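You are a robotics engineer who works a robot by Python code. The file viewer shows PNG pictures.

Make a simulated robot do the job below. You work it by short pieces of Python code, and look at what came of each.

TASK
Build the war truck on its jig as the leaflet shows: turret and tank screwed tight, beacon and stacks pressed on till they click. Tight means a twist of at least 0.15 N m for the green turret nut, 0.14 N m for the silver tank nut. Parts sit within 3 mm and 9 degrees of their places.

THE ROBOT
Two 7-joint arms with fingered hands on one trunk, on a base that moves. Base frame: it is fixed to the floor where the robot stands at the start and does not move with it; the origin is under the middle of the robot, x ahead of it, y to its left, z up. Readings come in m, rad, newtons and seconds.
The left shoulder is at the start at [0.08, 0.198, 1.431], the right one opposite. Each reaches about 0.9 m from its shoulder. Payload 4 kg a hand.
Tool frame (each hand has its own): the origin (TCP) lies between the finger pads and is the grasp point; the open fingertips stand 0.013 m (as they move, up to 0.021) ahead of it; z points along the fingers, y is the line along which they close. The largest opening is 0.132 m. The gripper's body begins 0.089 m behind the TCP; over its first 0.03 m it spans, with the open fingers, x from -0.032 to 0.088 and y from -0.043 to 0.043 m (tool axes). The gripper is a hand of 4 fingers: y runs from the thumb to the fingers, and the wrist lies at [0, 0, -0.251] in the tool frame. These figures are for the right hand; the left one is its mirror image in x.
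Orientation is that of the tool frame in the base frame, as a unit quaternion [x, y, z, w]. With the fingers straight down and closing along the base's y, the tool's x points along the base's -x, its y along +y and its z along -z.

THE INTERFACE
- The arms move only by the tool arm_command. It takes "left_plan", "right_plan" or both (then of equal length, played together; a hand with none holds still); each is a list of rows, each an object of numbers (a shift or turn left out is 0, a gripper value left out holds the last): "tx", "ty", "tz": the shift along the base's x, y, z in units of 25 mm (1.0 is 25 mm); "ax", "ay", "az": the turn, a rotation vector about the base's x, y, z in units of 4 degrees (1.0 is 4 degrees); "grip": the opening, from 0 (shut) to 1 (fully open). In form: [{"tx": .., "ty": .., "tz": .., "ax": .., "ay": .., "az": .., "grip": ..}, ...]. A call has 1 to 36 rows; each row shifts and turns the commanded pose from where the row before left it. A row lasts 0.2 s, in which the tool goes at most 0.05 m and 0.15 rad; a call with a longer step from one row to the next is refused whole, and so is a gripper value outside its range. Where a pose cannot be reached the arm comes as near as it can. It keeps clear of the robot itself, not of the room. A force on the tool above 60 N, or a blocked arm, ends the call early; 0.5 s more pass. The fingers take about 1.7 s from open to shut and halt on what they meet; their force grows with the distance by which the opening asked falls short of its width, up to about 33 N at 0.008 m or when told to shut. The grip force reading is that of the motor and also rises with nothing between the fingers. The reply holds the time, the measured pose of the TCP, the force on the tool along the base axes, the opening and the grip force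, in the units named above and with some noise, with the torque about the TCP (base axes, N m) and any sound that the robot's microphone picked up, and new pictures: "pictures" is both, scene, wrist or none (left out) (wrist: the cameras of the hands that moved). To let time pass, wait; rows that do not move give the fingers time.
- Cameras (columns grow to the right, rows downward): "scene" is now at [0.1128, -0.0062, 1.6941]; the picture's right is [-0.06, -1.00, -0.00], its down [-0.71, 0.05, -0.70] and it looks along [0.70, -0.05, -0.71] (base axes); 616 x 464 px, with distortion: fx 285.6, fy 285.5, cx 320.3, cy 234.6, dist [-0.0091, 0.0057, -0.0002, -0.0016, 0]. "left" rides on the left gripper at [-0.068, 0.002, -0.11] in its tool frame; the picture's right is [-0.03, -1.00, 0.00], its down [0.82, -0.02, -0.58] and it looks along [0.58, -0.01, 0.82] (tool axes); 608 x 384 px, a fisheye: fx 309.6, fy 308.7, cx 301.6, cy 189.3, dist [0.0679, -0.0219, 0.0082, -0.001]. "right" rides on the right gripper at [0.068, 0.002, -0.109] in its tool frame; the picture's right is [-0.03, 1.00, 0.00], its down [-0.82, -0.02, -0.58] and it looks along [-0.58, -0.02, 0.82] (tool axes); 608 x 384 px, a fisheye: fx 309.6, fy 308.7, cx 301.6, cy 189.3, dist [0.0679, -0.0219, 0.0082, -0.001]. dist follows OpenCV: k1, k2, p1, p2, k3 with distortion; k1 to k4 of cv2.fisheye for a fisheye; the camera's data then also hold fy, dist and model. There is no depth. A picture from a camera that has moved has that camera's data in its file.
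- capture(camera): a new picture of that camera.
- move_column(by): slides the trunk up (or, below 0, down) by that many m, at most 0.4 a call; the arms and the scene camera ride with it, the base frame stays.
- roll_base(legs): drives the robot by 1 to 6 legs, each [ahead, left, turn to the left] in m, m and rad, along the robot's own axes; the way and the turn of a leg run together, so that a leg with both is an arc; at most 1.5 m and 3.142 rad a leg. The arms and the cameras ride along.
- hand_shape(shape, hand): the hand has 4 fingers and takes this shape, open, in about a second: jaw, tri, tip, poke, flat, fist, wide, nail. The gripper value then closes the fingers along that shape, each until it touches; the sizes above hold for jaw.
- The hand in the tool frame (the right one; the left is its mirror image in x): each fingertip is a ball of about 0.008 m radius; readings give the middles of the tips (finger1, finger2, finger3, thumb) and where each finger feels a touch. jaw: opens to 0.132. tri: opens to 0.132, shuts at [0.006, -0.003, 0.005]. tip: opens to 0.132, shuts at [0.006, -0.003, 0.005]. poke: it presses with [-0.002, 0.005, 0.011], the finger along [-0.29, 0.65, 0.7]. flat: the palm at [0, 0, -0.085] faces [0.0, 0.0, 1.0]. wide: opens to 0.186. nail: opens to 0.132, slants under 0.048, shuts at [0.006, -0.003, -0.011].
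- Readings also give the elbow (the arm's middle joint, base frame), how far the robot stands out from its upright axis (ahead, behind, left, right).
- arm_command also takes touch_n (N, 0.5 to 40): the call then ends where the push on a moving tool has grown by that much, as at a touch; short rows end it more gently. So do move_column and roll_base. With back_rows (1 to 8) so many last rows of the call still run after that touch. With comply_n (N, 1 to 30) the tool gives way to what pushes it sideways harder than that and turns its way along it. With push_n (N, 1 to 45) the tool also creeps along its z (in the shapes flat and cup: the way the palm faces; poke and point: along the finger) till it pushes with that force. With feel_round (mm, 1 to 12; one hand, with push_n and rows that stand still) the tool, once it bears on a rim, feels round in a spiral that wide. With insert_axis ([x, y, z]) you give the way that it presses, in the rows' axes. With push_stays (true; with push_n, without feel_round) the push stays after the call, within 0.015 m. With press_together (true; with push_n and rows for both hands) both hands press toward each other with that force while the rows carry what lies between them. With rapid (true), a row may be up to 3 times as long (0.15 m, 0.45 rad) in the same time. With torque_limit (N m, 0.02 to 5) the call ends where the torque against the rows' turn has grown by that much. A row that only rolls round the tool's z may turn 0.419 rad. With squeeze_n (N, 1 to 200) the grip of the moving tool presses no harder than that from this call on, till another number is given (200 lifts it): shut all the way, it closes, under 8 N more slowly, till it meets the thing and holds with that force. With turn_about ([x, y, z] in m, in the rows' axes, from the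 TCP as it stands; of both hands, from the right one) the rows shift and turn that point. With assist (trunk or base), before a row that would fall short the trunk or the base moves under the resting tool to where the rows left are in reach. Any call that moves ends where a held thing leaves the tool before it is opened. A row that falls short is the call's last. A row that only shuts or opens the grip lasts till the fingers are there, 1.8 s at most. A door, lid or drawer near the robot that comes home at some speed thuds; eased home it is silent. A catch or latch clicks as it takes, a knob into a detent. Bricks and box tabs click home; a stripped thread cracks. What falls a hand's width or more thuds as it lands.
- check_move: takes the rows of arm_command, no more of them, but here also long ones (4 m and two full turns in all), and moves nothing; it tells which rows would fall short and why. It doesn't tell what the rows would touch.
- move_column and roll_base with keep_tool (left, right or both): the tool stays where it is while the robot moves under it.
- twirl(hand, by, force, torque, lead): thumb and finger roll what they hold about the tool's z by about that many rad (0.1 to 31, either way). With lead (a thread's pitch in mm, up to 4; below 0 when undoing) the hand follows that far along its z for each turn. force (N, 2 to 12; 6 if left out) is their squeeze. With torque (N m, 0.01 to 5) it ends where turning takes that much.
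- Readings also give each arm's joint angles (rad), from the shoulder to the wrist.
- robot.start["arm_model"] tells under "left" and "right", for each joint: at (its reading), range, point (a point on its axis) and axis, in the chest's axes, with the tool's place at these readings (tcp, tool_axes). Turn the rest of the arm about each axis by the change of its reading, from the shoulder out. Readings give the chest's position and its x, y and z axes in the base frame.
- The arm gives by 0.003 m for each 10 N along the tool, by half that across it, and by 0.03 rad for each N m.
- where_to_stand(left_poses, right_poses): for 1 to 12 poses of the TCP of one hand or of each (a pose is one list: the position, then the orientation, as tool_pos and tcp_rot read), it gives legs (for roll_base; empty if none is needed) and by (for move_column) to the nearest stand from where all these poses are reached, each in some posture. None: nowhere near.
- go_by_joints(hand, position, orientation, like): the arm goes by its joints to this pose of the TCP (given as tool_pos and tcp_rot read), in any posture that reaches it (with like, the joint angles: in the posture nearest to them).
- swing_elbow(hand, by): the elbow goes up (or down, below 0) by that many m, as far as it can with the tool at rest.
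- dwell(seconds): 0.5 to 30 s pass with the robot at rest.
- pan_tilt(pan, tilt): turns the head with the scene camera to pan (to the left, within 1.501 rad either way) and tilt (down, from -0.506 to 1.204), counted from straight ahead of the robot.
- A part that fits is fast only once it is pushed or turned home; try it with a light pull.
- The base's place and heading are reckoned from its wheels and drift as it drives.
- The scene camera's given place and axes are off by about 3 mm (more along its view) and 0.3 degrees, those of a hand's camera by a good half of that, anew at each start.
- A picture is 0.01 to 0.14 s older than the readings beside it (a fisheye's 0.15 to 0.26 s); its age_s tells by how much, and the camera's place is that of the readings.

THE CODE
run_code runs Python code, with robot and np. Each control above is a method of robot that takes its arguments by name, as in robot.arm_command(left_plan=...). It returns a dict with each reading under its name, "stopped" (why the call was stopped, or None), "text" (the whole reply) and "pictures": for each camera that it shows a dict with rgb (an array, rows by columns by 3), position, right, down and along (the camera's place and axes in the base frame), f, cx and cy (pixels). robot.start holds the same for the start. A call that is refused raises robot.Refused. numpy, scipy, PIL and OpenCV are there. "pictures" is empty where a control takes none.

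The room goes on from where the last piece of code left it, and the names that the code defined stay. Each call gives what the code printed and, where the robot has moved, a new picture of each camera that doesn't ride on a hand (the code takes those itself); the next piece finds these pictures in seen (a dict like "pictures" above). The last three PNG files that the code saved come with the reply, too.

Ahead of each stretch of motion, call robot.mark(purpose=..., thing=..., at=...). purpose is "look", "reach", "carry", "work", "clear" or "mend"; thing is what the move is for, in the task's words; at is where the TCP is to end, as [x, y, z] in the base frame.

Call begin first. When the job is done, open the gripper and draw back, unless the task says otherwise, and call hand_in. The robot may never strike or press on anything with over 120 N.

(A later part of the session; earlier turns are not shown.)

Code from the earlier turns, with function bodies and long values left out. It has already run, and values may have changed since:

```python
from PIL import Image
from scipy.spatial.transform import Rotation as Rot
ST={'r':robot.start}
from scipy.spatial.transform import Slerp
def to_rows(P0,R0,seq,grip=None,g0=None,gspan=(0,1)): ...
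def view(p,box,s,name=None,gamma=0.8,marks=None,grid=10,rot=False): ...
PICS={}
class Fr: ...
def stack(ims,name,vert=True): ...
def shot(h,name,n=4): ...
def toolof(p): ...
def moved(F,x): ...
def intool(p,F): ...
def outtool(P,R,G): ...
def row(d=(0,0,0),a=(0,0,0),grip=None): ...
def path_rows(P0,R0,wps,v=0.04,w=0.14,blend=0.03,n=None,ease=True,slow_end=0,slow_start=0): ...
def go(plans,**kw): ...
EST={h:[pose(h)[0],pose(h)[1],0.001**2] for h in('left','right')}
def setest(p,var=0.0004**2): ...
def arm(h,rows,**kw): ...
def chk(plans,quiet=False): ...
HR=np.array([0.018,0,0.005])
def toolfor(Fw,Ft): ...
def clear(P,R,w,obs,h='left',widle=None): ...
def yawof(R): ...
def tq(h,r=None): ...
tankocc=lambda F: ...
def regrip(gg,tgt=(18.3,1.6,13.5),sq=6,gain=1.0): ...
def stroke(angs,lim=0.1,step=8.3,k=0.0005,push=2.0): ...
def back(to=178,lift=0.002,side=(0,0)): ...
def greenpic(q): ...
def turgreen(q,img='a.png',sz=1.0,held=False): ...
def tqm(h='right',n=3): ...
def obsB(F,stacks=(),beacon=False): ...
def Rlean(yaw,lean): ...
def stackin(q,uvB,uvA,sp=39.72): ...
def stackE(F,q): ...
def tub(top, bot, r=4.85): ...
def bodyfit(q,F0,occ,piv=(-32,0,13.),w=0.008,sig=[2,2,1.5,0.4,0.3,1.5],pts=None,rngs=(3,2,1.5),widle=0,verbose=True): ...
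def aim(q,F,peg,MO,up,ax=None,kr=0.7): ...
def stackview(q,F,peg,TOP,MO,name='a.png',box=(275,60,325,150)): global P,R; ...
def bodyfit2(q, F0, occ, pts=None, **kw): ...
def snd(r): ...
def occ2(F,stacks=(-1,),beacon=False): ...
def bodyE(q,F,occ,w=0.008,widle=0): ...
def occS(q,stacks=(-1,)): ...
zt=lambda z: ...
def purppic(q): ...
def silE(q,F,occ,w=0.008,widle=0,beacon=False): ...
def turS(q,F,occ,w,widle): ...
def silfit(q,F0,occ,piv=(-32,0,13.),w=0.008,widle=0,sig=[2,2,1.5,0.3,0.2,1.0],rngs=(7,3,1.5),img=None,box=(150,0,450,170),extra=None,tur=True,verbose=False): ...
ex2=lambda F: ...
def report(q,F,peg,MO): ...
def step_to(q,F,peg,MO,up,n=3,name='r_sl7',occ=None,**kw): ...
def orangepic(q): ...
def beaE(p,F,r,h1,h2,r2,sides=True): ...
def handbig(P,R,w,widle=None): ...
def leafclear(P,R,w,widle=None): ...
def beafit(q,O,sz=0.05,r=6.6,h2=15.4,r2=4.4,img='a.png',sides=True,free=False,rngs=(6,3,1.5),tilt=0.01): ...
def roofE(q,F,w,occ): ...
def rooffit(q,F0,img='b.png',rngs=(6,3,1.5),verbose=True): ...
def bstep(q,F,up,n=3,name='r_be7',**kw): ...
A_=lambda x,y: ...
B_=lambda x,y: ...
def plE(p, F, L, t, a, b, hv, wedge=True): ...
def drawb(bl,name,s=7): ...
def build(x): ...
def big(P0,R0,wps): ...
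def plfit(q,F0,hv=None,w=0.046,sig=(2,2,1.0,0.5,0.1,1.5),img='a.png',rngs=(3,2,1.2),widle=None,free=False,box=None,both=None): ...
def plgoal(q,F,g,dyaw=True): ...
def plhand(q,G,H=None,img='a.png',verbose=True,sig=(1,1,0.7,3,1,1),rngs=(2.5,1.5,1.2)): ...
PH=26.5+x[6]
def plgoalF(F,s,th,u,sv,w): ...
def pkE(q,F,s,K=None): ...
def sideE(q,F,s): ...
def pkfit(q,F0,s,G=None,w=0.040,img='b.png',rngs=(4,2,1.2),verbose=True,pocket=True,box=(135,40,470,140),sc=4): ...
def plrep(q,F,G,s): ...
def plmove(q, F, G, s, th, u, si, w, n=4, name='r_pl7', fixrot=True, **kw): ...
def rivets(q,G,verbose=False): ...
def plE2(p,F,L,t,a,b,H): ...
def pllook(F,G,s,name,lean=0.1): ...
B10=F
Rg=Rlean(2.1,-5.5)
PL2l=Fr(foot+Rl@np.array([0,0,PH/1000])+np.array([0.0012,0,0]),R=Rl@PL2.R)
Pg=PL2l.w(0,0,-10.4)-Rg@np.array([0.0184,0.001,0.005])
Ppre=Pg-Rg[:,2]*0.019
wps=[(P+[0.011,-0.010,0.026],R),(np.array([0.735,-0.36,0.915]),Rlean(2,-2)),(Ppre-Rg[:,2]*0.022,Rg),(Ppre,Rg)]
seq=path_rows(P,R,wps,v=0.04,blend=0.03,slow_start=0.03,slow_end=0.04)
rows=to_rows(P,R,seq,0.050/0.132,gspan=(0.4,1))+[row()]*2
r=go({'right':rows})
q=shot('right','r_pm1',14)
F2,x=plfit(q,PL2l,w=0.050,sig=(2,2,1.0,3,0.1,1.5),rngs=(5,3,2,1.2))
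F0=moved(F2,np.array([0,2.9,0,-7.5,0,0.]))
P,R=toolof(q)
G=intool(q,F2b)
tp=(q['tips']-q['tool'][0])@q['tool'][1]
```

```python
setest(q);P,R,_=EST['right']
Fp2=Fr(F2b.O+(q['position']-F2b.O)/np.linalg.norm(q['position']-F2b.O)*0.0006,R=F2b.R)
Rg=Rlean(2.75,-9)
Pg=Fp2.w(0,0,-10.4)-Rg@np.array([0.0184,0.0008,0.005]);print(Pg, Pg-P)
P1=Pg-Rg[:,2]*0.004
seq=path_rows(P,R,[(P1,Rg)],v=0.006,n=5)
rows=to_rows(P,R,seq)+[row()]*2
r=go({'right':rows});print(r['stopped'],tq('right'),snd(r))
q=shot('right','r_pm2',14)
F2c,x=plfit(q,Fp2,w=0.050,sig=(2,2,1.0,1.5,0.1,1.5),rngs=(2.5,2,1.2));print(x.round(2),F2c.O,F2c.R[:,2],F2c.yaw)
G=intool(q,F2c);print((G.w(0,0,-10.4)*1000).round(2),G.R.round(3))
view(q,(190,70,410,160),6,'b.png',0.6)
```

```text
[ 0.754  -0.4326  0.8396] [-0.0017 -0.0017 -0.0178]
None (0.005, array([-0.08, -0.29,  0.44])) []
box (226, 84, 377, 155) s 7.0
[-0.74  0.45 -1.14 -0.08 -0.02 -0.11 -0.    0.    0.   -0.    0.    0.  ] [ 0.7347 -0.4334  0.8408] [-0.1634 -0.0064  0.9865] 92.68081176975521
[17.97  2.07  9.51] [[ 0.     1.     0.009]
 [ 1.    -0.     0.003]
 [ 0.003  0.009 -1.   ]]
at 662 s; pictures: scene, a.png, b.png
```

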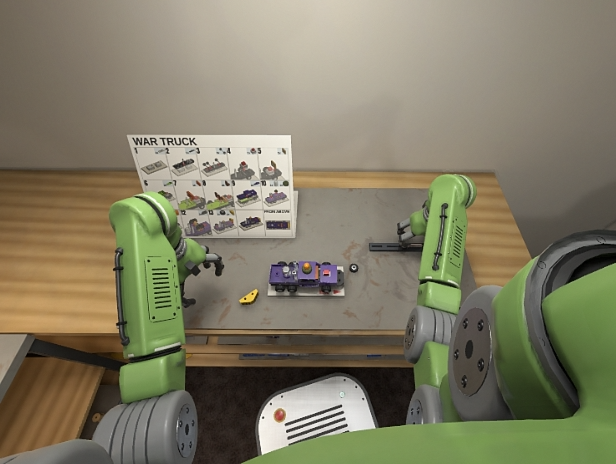

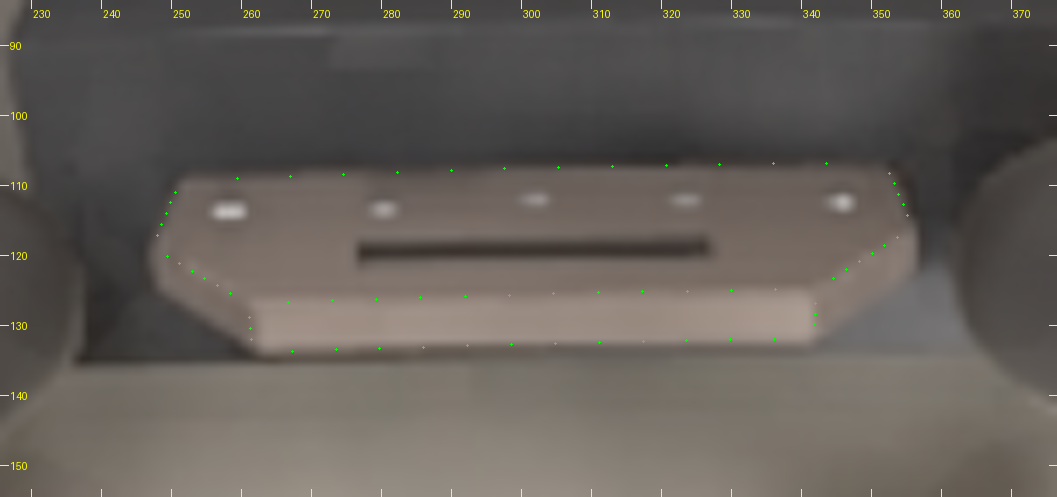

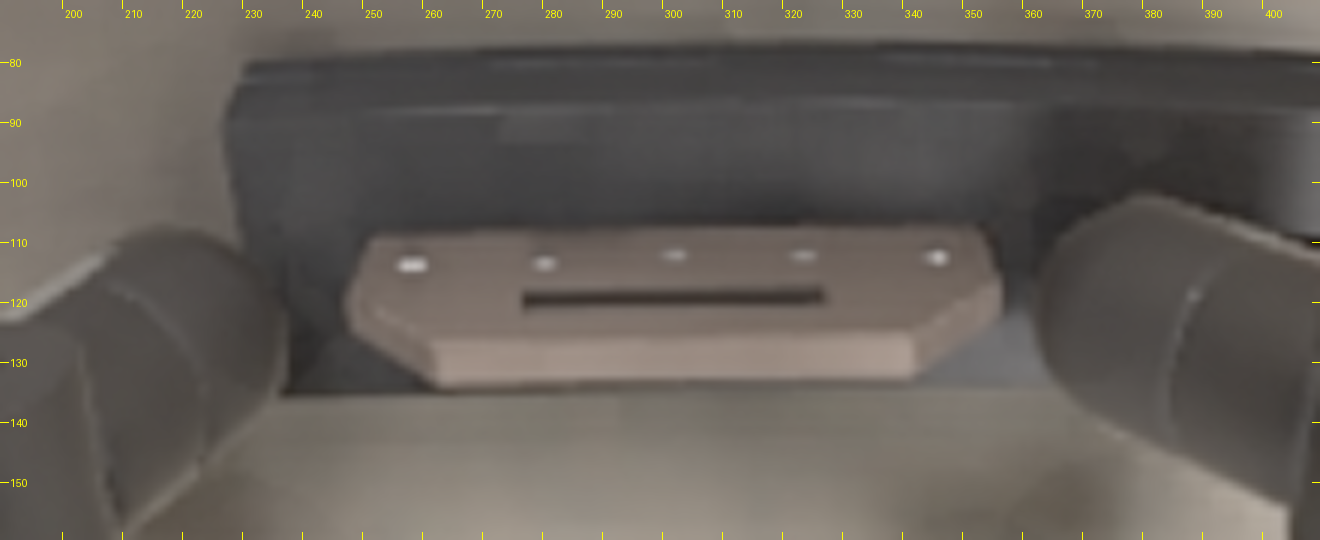

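```python
P,R=toolof(q);print(P)
d=R@(G.w(0,0,-10.4)-np.array([0.0183,0.0011,0.0052]));print(d*1000)
r=arm('right',[row(d*0.35),row(d*0.35),row(d*0.2),row(d*0.1),row(),row()],touch_n=1.5);print(r['stopped'],tq('right'),snd(r),r.get('right_touch'))
q=shot('right','r_pm3',14)
F2d,x=plfit(q,F2c,w=0.050,sig=(2,2,1.0,1.5,0.1,1.5),rngs=(3,2,1.2));print(x.round(2),F2d.O,F2d.R[:,2],F2d.yaw)
G=intool(q,F2d);print((G.w(0,0,-10.4)*1000).round(2),G.R.round(3),toolof(q)[0])
P,R=toolof(q)
view(q,(190,80,410,165),6,'b.png',0.6,marks=[(np.array([P+R@np.array([0.0184,y,0.005]) for y in np.linspace(-0.035,0.035,30)]),(255,0,0),1),(F2d.w(np.array([[22,0,-10.4],[-22,0,-10.4]])),(0,255,0))])
```

```text
[ 0.7527 -0.4347  0.8427]
[ 0.9433  1.0232 -4.2023]
stopped in row 4 (right hand): the force on the tool changed by as much as was asked; the commanded pose now lies on the row's line, as far along as the tool got (0.01, array([-0.3,  0. ,  1.7])) [] [[0.023, 0.033, 0.0151], None, None, None]
box (223, 86, 375, 158) s 7.0
[ 0.98 -0.75  0.74  0.6  -0.   -0.18 -0.    0.    0.   -0.    0.    0.  ] [ 0.7352 -0.4324  0.8417] [-0.1531 -0.0059  0.9882] 92.50266051863252
[17.78  1.1   7.76] [[-0.002  1.    -0.001]
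 [ 1.     0.002  0.006]
 [ 0.006 -0.001 -1.   ]] [ 0.7532 -0.4328  0.8418]
at 663 s; pictures: scene, a.png, b.png
```

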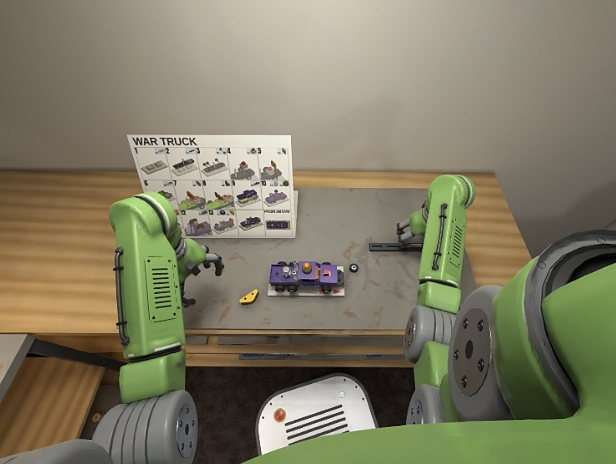

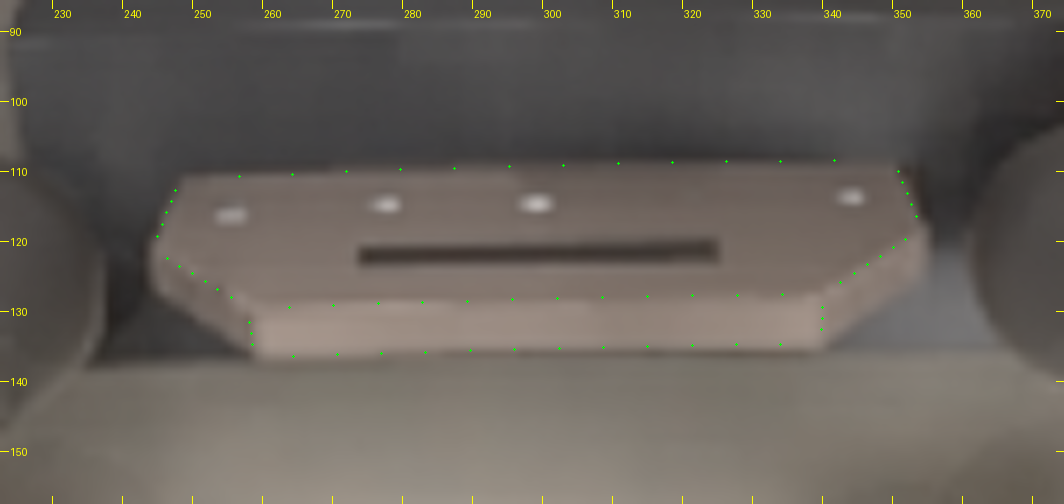

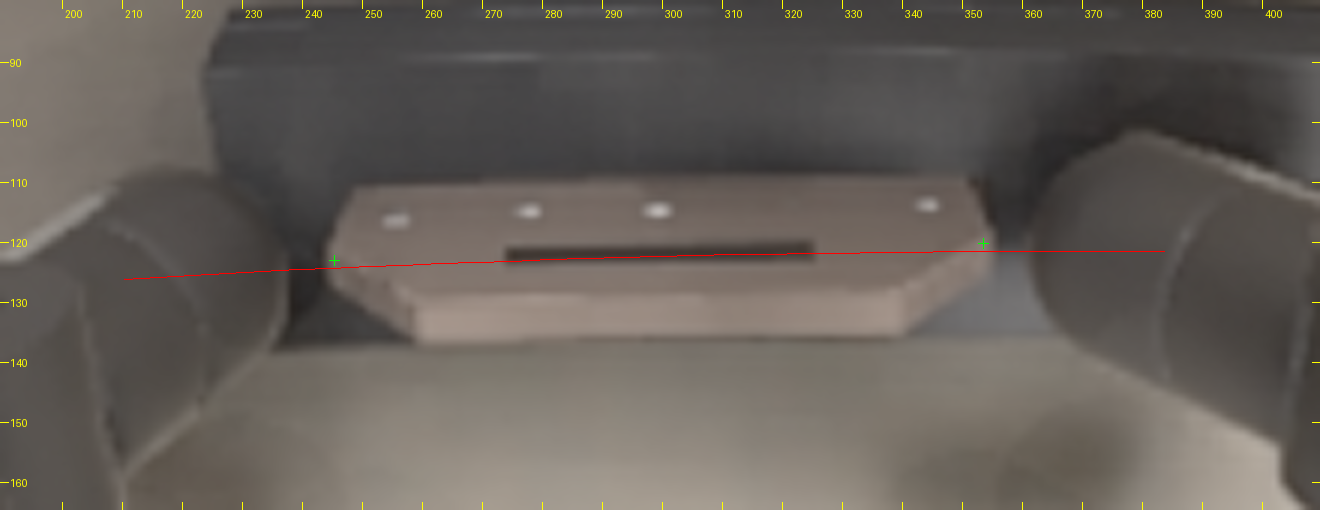

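```python
G2=G
USEBOT=False
p=PICS['r_pl3'];P_,R_=toolof(p)
G0=Fr(np.array([0.0200,-0.0005,-0.004]),R=G2.R)
Ff,x=plfit(p,outtool(P_,R_,G0),w=0.046,sig=(2,2,2,3,0.1,1.5),rngs=(4,3,2,1.2),img=None);Gk=intool(p,Ff);print('r_pl3',(Gk.w(0,0,-10.4)*1000).round(2),Gk.R[:,2].round(3))
USEBOT=True
ims=[]
for k in ['r_pl5','r_pl6','r_pl7','r_pl8']:
    p=PICS[k];print(k,p.get('time'))
    Gk,x=plhand(p,Gk,PH,img='c.png',verbose=False,sig=(1,1,1.5,3,1,1),rngs=(4,2.5,1.5,1.2));ims.append(Image.open('c.png').copy().resize((810,360)))
stack(ims,'c.png')
```

```text
r_pl3 [19.36 -0.38  6.16] [ 0.026  0.006 -1.   ]
r_pl5 None
box (230, 85, 365, 145) s 9.0
plate pinch pt in tool [19.46 -0.34  6.63] bottom [19.4  -0.47 22.93] u [-0.039  0.999  0.008] lean -0.2
r_pl6 None
box (230, 85, 365, 145) s 9.0
plate pinch pt in tool [19.33  0.4   7.28] bottom [19.37  0.36 23.58] u [-0.044  0.999  0.003] lean 0.2
r_pl7 None
box (230, 85, 365, 145) s 9.0
plate pinch pt in tool [19.52  0.24  8.02] bottom [20.16  0.11 24.31] u [-0.06   0.998  0.01 ] lean 2.3
r_pl8 None
box (230, 85, 365, 145) s 9.0
plate pinch pt in tool [19.59  0.29  8.93] bottom [21.    0.25 25.17] u [-0.06   0.998  0.008] lean 5.0
at 663 s; pictures: c.png
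```

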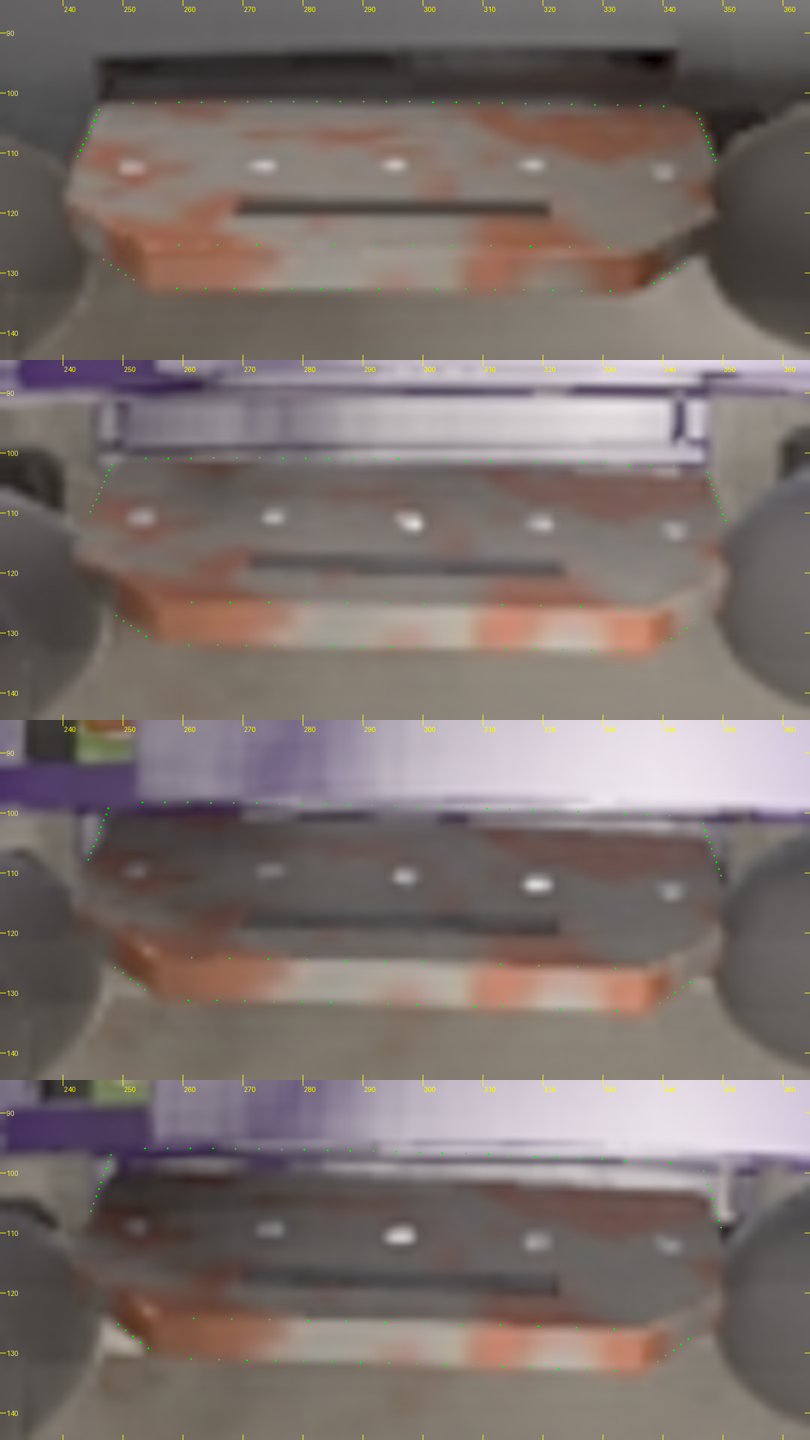

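```python
setest(q);P,R,_=EST['right']
Rv=Rlean(2.5,0);Pv=F2d.w(0,0,-9.3)-Rv@np.array([0.0183,0.0011,0.005])
Gv=Fr(Rv.T@(F2d.O-Pv),R=Rv.T@F2d.R)
def plgoal2(F,s,th,u,si,w):
    t=np.radians(th);return plgoalF(F,s,th,u,si+1.5*np.cos(t),w-1.5*np.sin(t))
ob=obsB(B10,(1,-1),True)
for th in (16,18,20,22):
  for w in (13,8,5.8):
    Fg=plgoal2(B10,-1,th,4.7,26.2,w);Pn,Rn=toolfor(Fg,Gv)
    c=clear(Pn,Rn,0.041,ob,'right')
    print(th,w,Pn.round(4),round(yawof(Rn),1),np.degrees(np.arcsin(Rn[2,0])).round(1),sorted(c.items(),key=lambda a:a[1])[:3])
Fg=plgoal2(B10,-1,20,4.7,26.2,6);Pn,Rn=toolfor(Fg,Gv)
wps=[(Pv,Rv),(Pv+[0,0,0.03],Rv),(np.array([0.70,-0.3,0.93]),Rlean(60,5)),(np.array([0.645,-0.21,0.955]),Rlean(120,15)),(Pn+[-0.012,-0.005,0.06],Rn),(Pn,Rn)]
seq=path_rows(P,R,wps,v=0.045,w=0.145,blend=0.03);rows=to_rows(P,R,seq);print(len(rows),chk({'right':rows}))
```

```text
16 13 [ 0.5646 -0.1291  0.878 ] -179.3 24.8 [('cab', -0.6), ('hood', 4.3), ('stack-1', 6.1)]
16 8 [ 0.5646 -0.1293  0.873 ] -179.3 24.8 [('cab', -0.6), ('hood', 0.6), ('bed', 5.1)]
16 5.8 [ 0.5646 -0.1294  0.8708] -179.3 24.8 [('cab', -0.6), ('hood', -0.5), ('bed', 3.3)]
18 13 [ 0.5641 -0.1292  0.8771] -179.3 26.8 [('cab', -0.0), ('hood', 4.4), ('stack-1', 6.6)]
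18 8 [ 0.5641 -0.1293  0.8721] -179.3 26.8 [('cab', -0.0), ('hood', 0.9), ('bed', 5.2)]
18 5.8 [ 0.5641 -0.1294  0.8699] -179.3 26.8 [('hood', -0.1), ('cab', -0.0), ('bed', 3.4)]
20 13 [ 0.5637 -0.1292  0.8762] -179.3 28.8 [('cab', 0.5), ('hood', 4.5), ('stack-1', 7.1)]
20 8 [ 0.5637 -0.1294  0.8712] -179.3 28.8 [('cab', 0.5), ('hood', 1.2), ('bed', 5.3)]
20 5.8 [ 0.5637 -0.1294  0.869 ] -179.3 28.8 [('hood', 0.3), ('cab', 0.5), ('bed', 3.6)]
22 13 [ 0.5633 -0.1292  0.8753] -179.3 30.8 [('cab', 1.1), ('hood', 4.7), ('stack-1', 7.6)]
22 8 [ 0.5633 -0.1294  0.8703] -179.3 30.8 [('cab', 1.1), ('hood', 1.6), ('bed', 5.4)]
22 5.8 [ 0.5633 -0.1295  0.8681] -179.3 30.8 [('hood', 0.8), ('cab', 1.1), ('bed', 3.8)]
26 every row is in reach
at 663 s; pictures: scene
```

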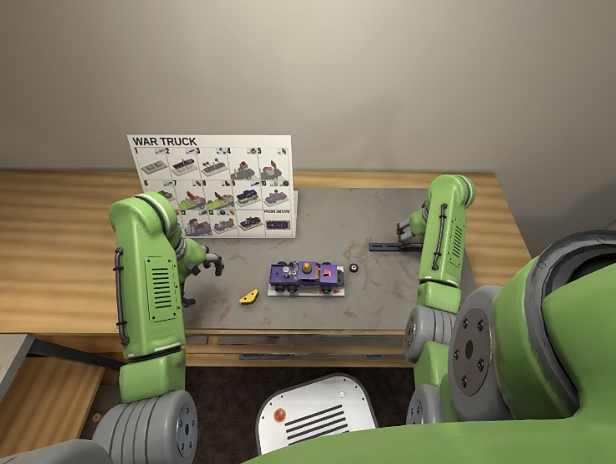

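```python
P,R=toolof(q)
Pv=F2d.w(0,0,-9.0)-Rv@np.array([0.0183,0.0011,0.005])
c0=P+R@np.array([0.0183,0.0011,0.005]);c1=Pv+Rv@np.array([0.0183,0.0011,0.005]);print((c1-c0)*1000)
seq=[]
for k,kz in zip((0.2,0.5,0.8,1.0),(0,0.2,0.6,1.0)):
    Rk=Slerp([0,1],Rot.from_matrix([R,Rv]))(k).as_matrix();ck=c0+(c1-c0)*np.array([k,k,kz]);seq.append((ck-Rk@np.array([0.0183,0.0011,0.005]),Rk))
r=arm('right',to_rows(P,R,seq)+[row()]*3);print(r['stopped'],tq('right'),snd(r),r.get('right_touch'))
q=shot('right','r_pm4',14);USEBOT=False
F2e,x=plfit(q,F2d,w=0.050,sig=(2,2,1.5,1.5,0.1,1.5),rngs=(3,2,1.2));print(x.round(2),F2e.O,F2e.R[:,2],F2e.yaw)
G=intool(q,F2e);print((G.w(0,0,-10.4)*1000).round(2),(G.w(0,0,-9)*1000).round(2),G.R.round(3),toolof(q)[0])
P,R=toolof(q)
view(q,(190,80,410,165),6,'b.png',0.6,marks=[(np.array([P+R@np.array([0.0184,y,0.005]) for y in np.linspace(-0.035,0.035,30)]),(255,0,0),1),(F2e.w(np.array([[22,0,-9],[-22,0,-9]])),(0,255,0))])
```

```text
[ 0.7183  0.0497 -1.2608]
None (0.007, array([ 0.76, -0.19,  2.98])) [] [[0.0192, 0.0325, 0.0137], None, None, None]
box (224, 88, 378, 153) s 7.0
[ 0.01 -0.02 -0.38  0.39  0.01 -0.59 -0.    0.   -0.    0.    0.    0.  ] [ 0.7353 -0.4324  0.8413] [-0.1463 -0.0056  0.9892] 91.91388528237073
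[18.88  1.88  6.32] [19.08  1.88  4.94] [[-0.012  0.989  0.144]
 [ 1.     0.012  0.001]
 [-0.001  0.144 -0.99 ]] [ 0.7558 -0.4334  0.8374]
at 665 s; pictures: scene, a.png, b.png
```

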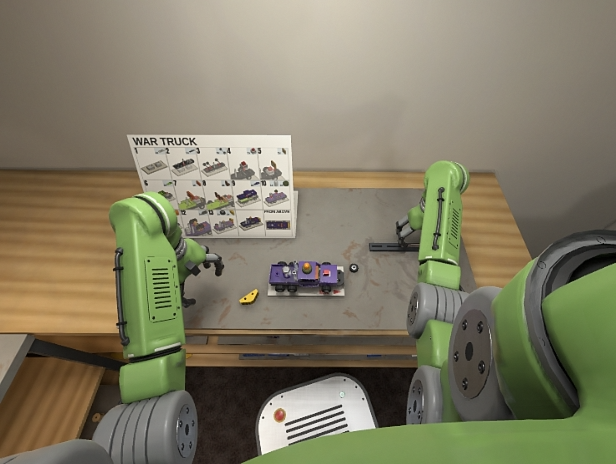

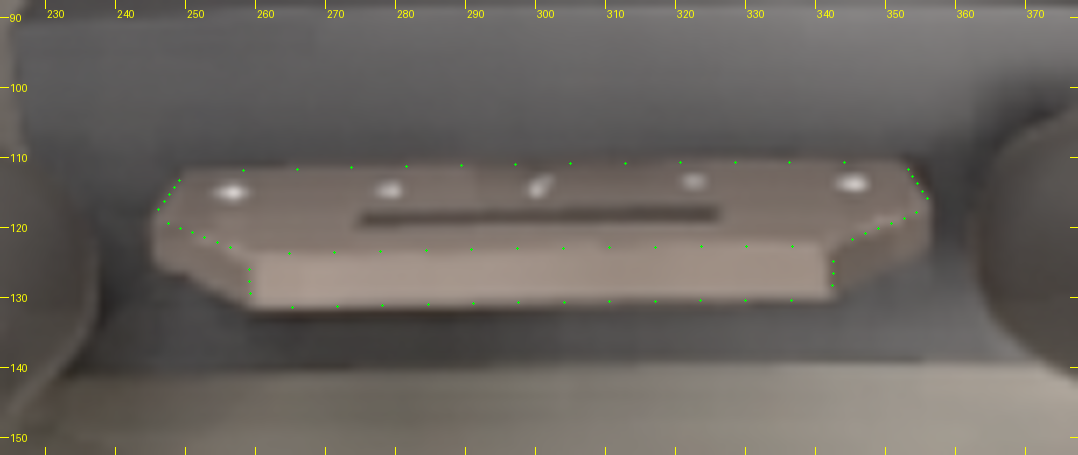

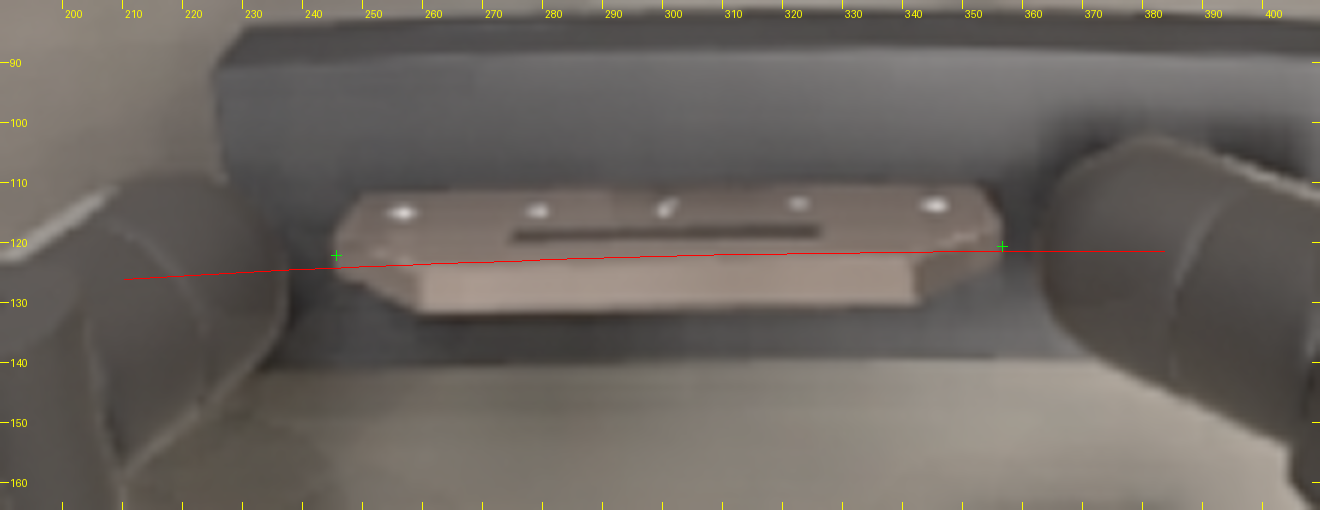

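```python
P,R=toolof(q)
d=R@np.array([0.0008,0.0007,0])+np.array([0,0,0.0005]);a=np.array([0,0,-0.65])
print('yaw of plate in tool',G.R[:,0])
dR=Rot.from_rotvec(np.radians(a)).as_matrix();c=R@np.array([0.0183,0.001,0.005]);d=d+(c-dR@c)
print((dR@R).T@F2e.R[:,0])
r=arm('right',[row(d*0.6,a*0.6),row(d*0.4,a*0.4)]+[row()]*2);print(r['stopped'],tq('right'),snd(r),r.get('right_touch'))
def pl2look(name,F0):
    q=shot('right',name,14)
    Fq,x=plfit(q,F0,w=0.050,sig=(2,2,1.5,1.5,0.1,1.5),rngs=(3,2,1.2),img=None);G=intool(q,Fq);P,R=toolof(q)
    print('ends',(G.w(22,0,-9)*1000).round(2),(G.w(-22,0,-9)*1000).round(2),G.R[:,2].round(3),P)
    view(q,(190,80,410,165),6,'b.png',0.6,marks=[(np.array([P+R@np.array([0.0182,y,0.005]) for y in np.linspace(-0.035,0.035,30)]),(255,0,0),1),(Fq.w(np.array([[22,0,-9],[-22,0,-9]])),(0,255,0))])
    return q,Fq,G
q,F2f,G=pl2look('r_pm5',F2e)
```

```text
yaw of plate in tool [-0.0116  0.9999 -0.0007]
[-0.0003  1.     -0.0007]
None (-0.026, array([ 1.  , -0.34,  2.56])) [] [[0.0184, 0.0328, 0.0138], None, None, None]
ends [18.24 22.87  5.59] [ 18.11 -21.13   5.85] [ 0.142 -0.006 -0.99 ] [ 0.7549 -0.4331  0.8397]
at 666 s; pictures: scene, b.png
```

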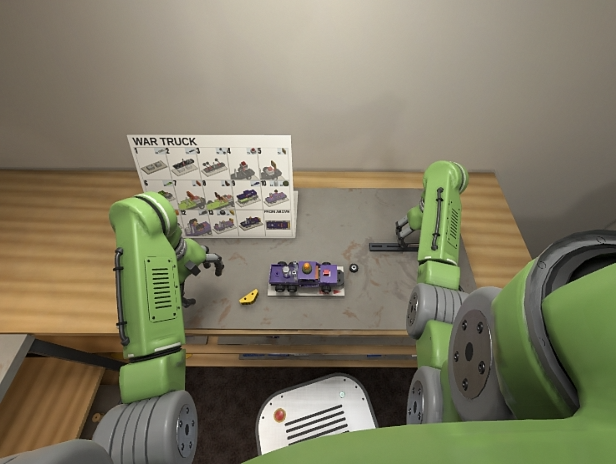

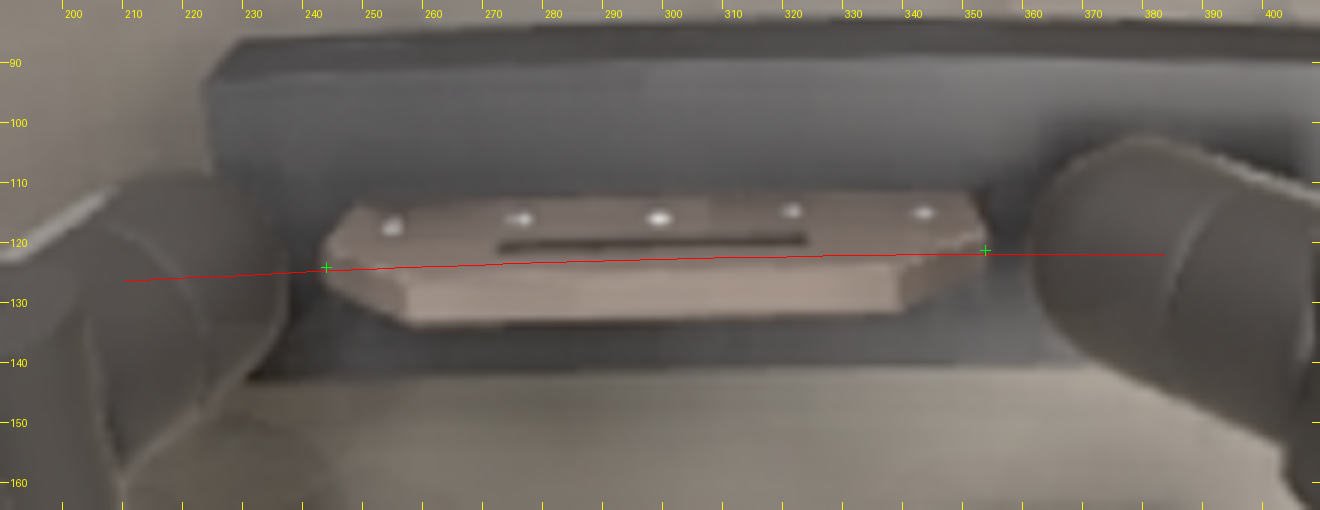

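```python
r=arm('right',[row(grip=0.030/0.132),row(),row()],squeeze_n=4);print(r['stopped'],tq('right'),snd(r),r.get('right_touch'),r['right_grip_force'])
print(r['text'][:600])
q,F2g,G=pl2look('r_pm6',F2f)
```

```text
None (-0.023, array([0.12, 0.37, 2.56])) [] [[0.0181, 0.0246, 0.0103], None, None, [0.0184, -0.0226, 0.0055]] 3.7
time: 666.9
left_tool_pos: [0.5545, 0.1254, 0.9309]
left_tcp_rot: [-0.5, 0.866, 0.003, -0.001]
left_wrist_force: [-0.5, 0.5, 0.1]
left_mean force: [-0.07, -0.04, -0.08]
left_moment: [-0.01, -0.04, 0.02]
left_gripper_width: 0.0686
left_grip_force: 0.0
left_shape: tip
left_fingertips: [[-0.0176, 0.0425, 0.0049], [0.0183, 0.0417, 0.0045], [0.0178, -0.0426, 0.0046], [-0.019, -0.0422, 0.0046]]
left_joint angles: [-0.056, -0.661, 1.614, 0.965, 2.166, 2.482, -1.763]
left_elbow: [0.2631, 0.0449, 1.1139]
right_tool_pos: [0.755, -0.4323, 0.8391]
right_tcp_rot: [-0.019, 1.0, -0.003, 0.001]
right_wrist_fo
ends [17.88 23.15  5.74] [ 17.81 -20.85   6.  ] [ 0.157 -0.006 -0.988] [ 0.7546 -0.4327  0.8396]
at 667 s; pictures: scene, b.png
```

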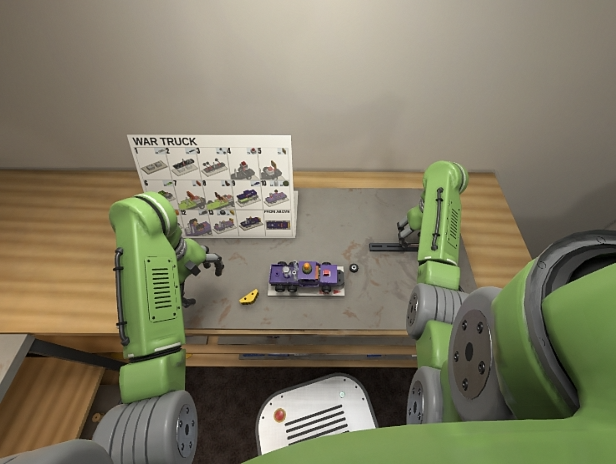

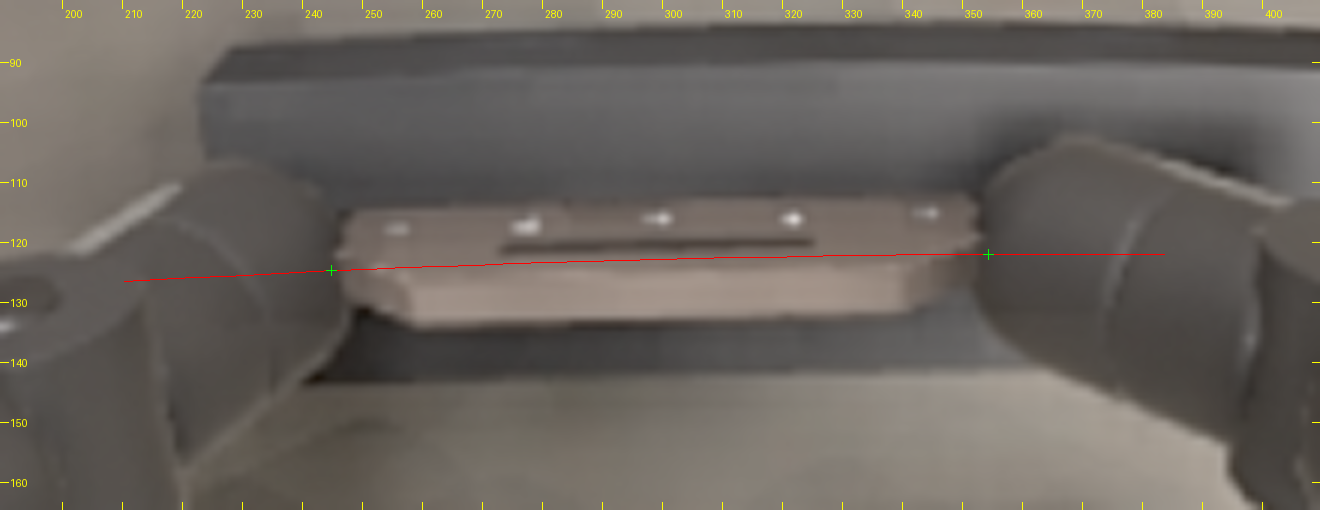

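```python
P,R=toolof(q);ax_=F2g.R[:,2]
robot.mark(purpose='work',thing='second armour plate',at=list(map(float,P+[-0.007,0,0.007])))
up=ax_*0.0115;side=-np.array([np.cos(np.radians(2)),np.sin(np.radians(2)),0])*0.0052
r=arm('right',[row(up*0.25),row(up*0.45),row(up*0.3),row(side*0.6),row(side*0.4),row()]);print(r['stopped'],tq('right'),snd(r),r.get('right_touch'),r['right_grip_force'])
q=shot('right','r_pm7',14);USEBOT=True
G,x=plhand(q,G,PH,verbose=False,sig=(1,1,1.0,3,1,1),rngs=(3,2,1.2));P,R=toolof(q);print(P,outtool(P,R,G).w(0,0,-PH))
view(q,(190,60,410,165),6,'b.png',0.6)
```

```text
None (0.036, array([-0.4,  0.9,  0. ])) [] [[0.0184, 0.022, 0.0051], None, None, [0.0184, -0.0216, 0.005]] 4.4
box (230, 85, 365, 145) s 9.0
plate pinch pt in tool [17.87  0.83  7.28] bottom [15.3   0.91 23.38] u [ 0.002  1.    -0.005] lean -9.1
[ 0.7472 -0.4339  0.8481] [ 0.7319 -0.4337  0.8247]
at 668 s; pictures: scene, a.png, b.png
```

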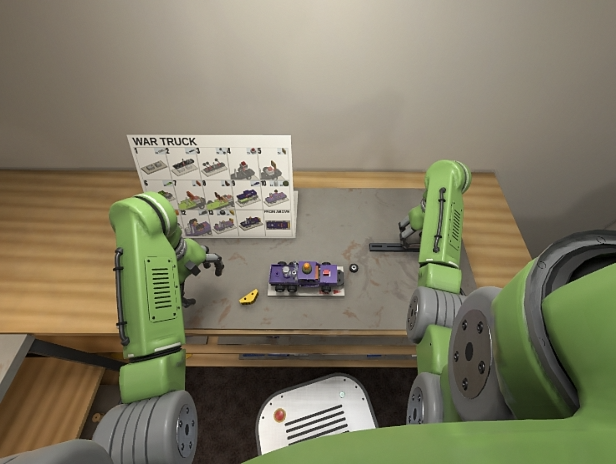

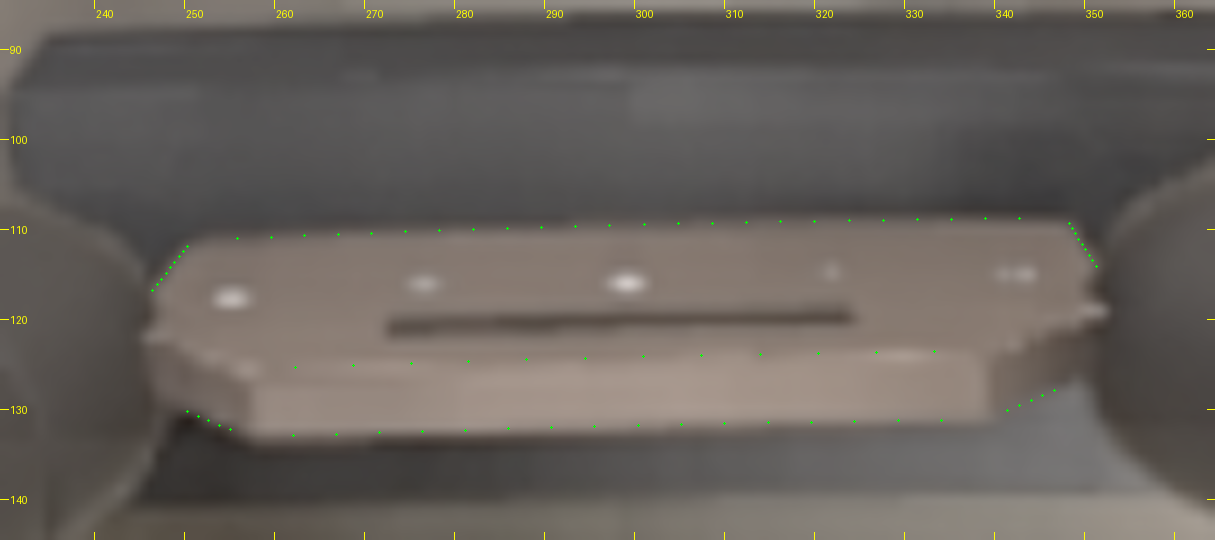

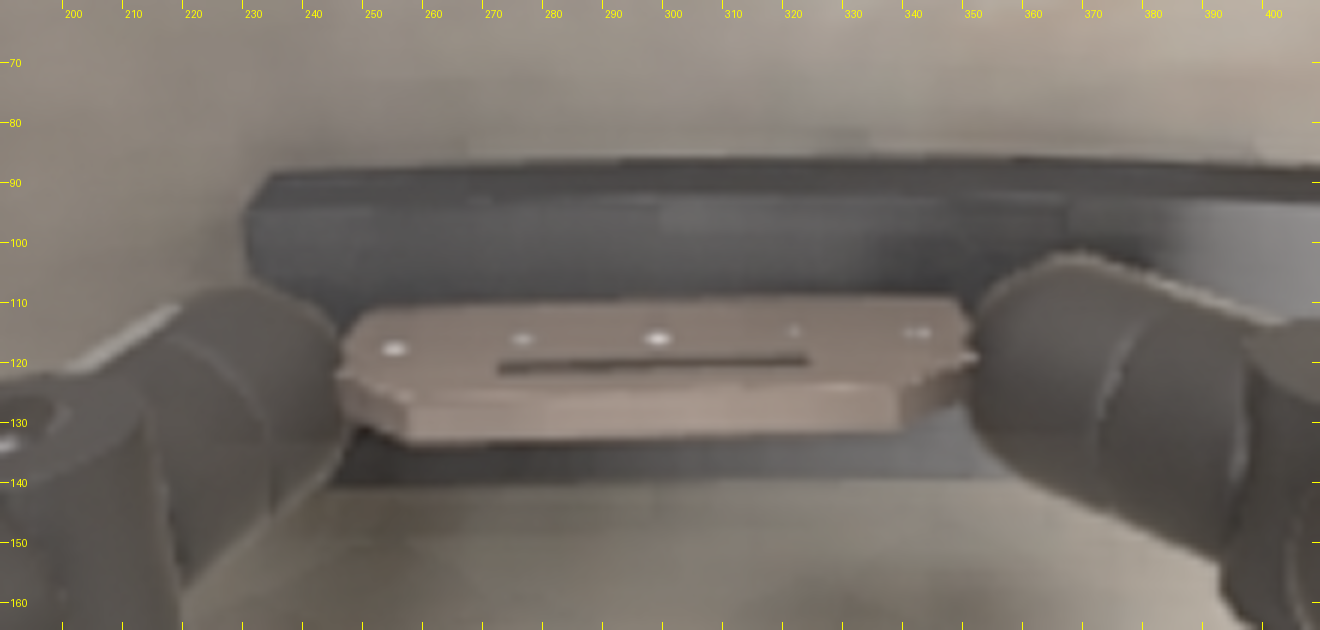

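```python
print(np.array(ST['r']['right_fingertips'])[[0,3]])
dn=-ax_*0.001
r=arm('right',[row(dn*1.3)]*3+[row(dn*0.8)]*3+[row()],touch_n=5);print(r['stopped'],tq('right'),snd(r),r.get('right_touch'),r['right_grip_force'],np.array(ST['r']['right_fingertips'])[[0,3]])
q=shot('right','r_pm8',14)
G,x=plhand(q,G,PH,verbose=False,sig=(1,1,1.5,3,1,1),rngs=(3,2,1.2));P,R=toolof(q);print(P,outtool(P,R,G).w(0,0,-PH))
view(q,(190,60,410,165),6,'b.png',0.6)
```

```text
[[ 0.0181  0.0279  0.0054]
 [ 0.0185 -0.0278  0.0052]]
None (0.001, array([0.3, 0.6, 3.2])) [] [[0.0182, 0.0217, 0.0043], None, None, [0.018, -0.0216, 0.0048]] 3.9 [[ 0.0181  0.0279  0.0054]
 [ 0.0185 -0.0278  0.0052]]
box (230, 85, 365, 145) s 9.0
plate pinch pt in tool [17.74  0.95  6.28] bottom [15.13  1.   22.38] u [-0.002  1.    -0.003] lean -9.2
[ 0.7486 -0.4331  0.8426] [ 0.7335 -0.4329  0.8202]
at 670 s; pictures: scene, a.png, b.png
```

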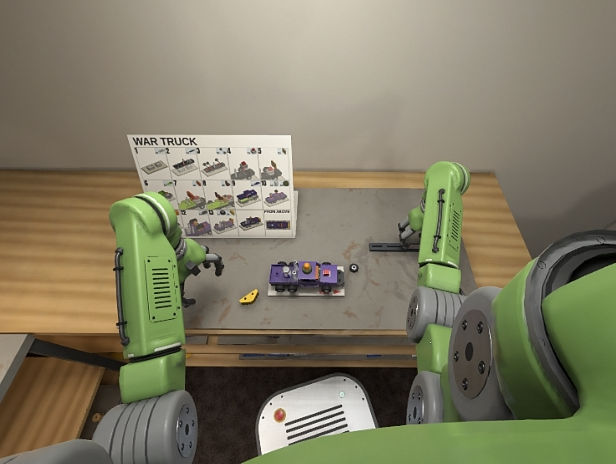

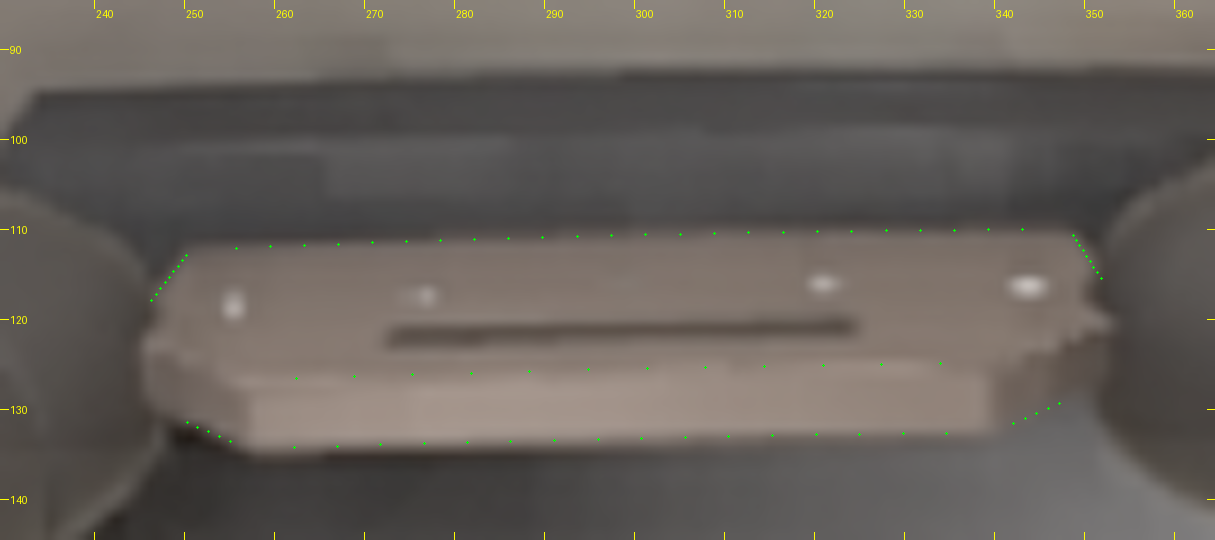

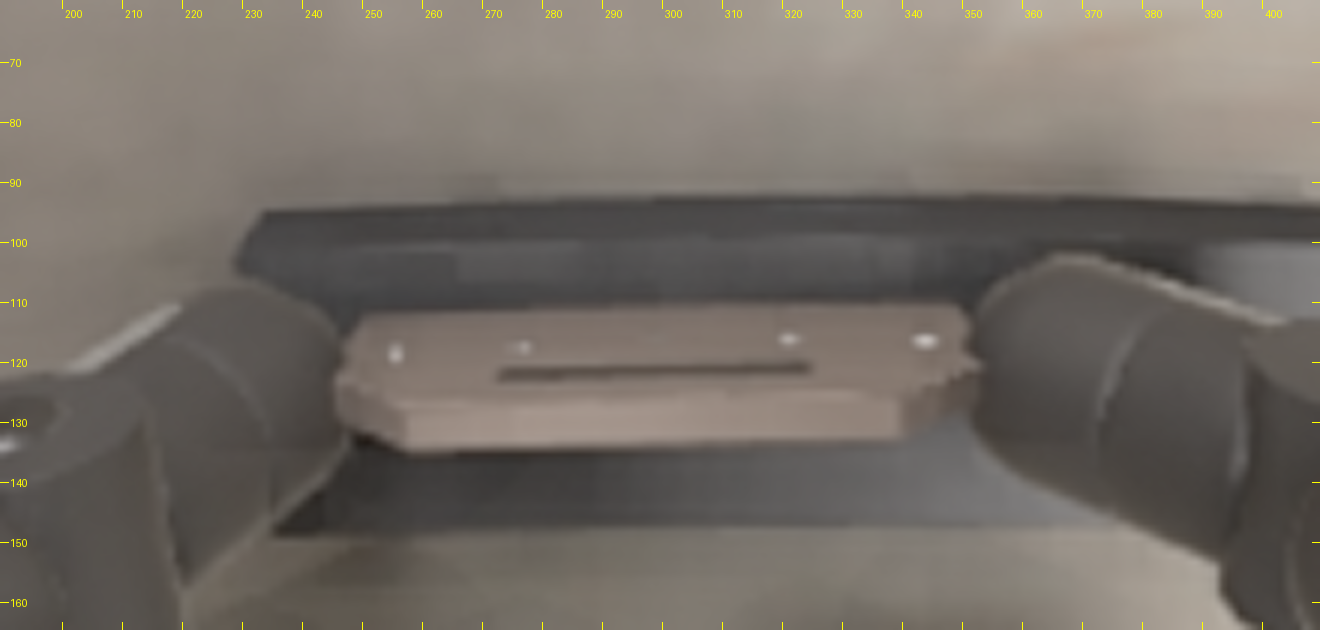

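```python
setest(q);P,R,_=EST['right']
Fg=plgoal2(B10,-1,20,4.7,30.0,16);Pn,Rn=toolfor(Fg,G);print(Pn,yawof(Rn))
upl=Fg.R[:,2]
wps=[(P+[-0.003,0.003,0.03],R),(np.array([0.70,-0.32,0.925]),Rlean(55,5)),(np.array([0.625,-0.225,0.945]),Rlean(120,16)),(Pn+upl*0.032+[-0.004,-0.008,0],Rlean(172,28)),(Pn,Rn)]
seq=path_rows(P,R,wps,v=0.045,w=0.145,blend=0.03,slow_start=0.02,slow_end=0.035)
ob=obsB(B10,(1,-1),True)
for Pp,Rp in seq:
    c=clear(Pp,Rp,0.041,ob,'right');Fq=outtool(Pp,Rp,G)
    print(Pp.round(3),round(yawof(Rp)),min(c.items(),key=lambda a:a[1]),B10.l(Fq.w(22,0,-PH)).round(0),B10.l(Fq.w(-22,0,-PH)).round(0))
rows=to_rows(P,R,seq)+[row()]*2;print(len(rows),chk({'right':rows}))
```

```text
[ 0.5602 -0.1294  0.8794] -179.12197986510483
[ 0.748 -0.433  0.845] 2 ('hood', 192.4) [285. 113. -38.] [329. 114. -39.]
[ 0.745 -0.427  0.869] 4 ('hood', 189.0) [280. 109. -13.] [324. 111. -14.]
[ 0.737 -0.409  0.882] 12 ('hood', 174.5) [266.  98.   0.] [309. 107.  -0.]
[ 0.73  -0.392  0.891] 20 ('hood', 161.3) [252.  88.   9.] [293. 103.   9.]
[ 0.723 -0.375  0.899] 29 ('hood', 146.3) [239.  79.  18.] [278. 100.  17.]
[ 0.716 -0.358  0.907] 37 ('hood', 129.2) [225.  70.  27.] [261.  96.  26.]
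[ 0.708 -0.341  0.915] 45 ('hood', 114.4) [213.  62.  36.] [244.  93.  35.]
[ 0.701 -0.325  0.922] 53 ('hood', 101.9) [201.  54.  43.] [228.  89.  42.]
[ 0.692 -0.311  0.926] 62 ('hood', 90.4) [192.  46.  48.] [214.  84.  48.]
[ 0.683 -0.298  0.93 ] 70 ('hood', 80.1) [184.  38.  52.] [200.  79.  52.]
[ 0.674 -0.287  0.932] 78 ('hood', 72.5) [176.  30.  55.] [186.  73.  55.]
[ 0.664 -0.275  0.935] 86 ('hood', 67.4) [168.  23.  58.] [172.  67.  59.]
[ 0.655 -0.263  0.937] 94 ('hood', 63.7) [160.  16.  61.] [157.  60.  62.]
[ 0.645 -0.251  0.94 ] 102 ('hood', 60.9) [151.  10.  65.] [143.  53.  66.]
[ 0.636 -0.239  0.942] 111 ('hood', 54.5) [142.   4.  67.] [127.  46.  68.]
[ 0.625 -0.226  0.942] 119 ('hood', 51.4) [132.  -2.  68.] [111.  37.  70.]
[ 0.614 -0.213  0.94 ] 127 ('beacon', 41.6) [120.  -9.  67.] [94. 27. 69.]
[ 0.602 -0.2    0.935] 135 ('beacon', 23.8) [107. -16.  63.] [76. 16. 65.]
[ 0.59  -0.186  0.929] 143 ('beacon', 15.5) [ 93. -23.  59.] [58.  4. 61.]
[ 0.577 -0.172  0.924] 151 ('beacon', 18.2) [ 79. -30.  55.] [40. -9. 57.]
[ 0.565 -0.158  0.918] 159 ('beacon', 12.1) [ 63. -38.  51.] [ 23. -22.  52.]
[ 0.554 -0.145  0.911] 167 ('cab', 21.1) [ 48. -44.  45.] [  5. -34.  47.]
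[ 0.551 -0.134  0.898] 175 ('cab', 15.2) [ 34. -43.  33.] [-10. -39.  34.]
[ 0.559 -0.13   0.882] -180 ('cab', 5.0) [ 28. -33.  18.] [-16. -32.  18.]
[ 0.56  -0.129  0.879] -179 ('cab', 4.2) [ 27. -31.  15.] [-17. -31.  15.]
27 every row is in reach
at 670 s; pictures: scene
```

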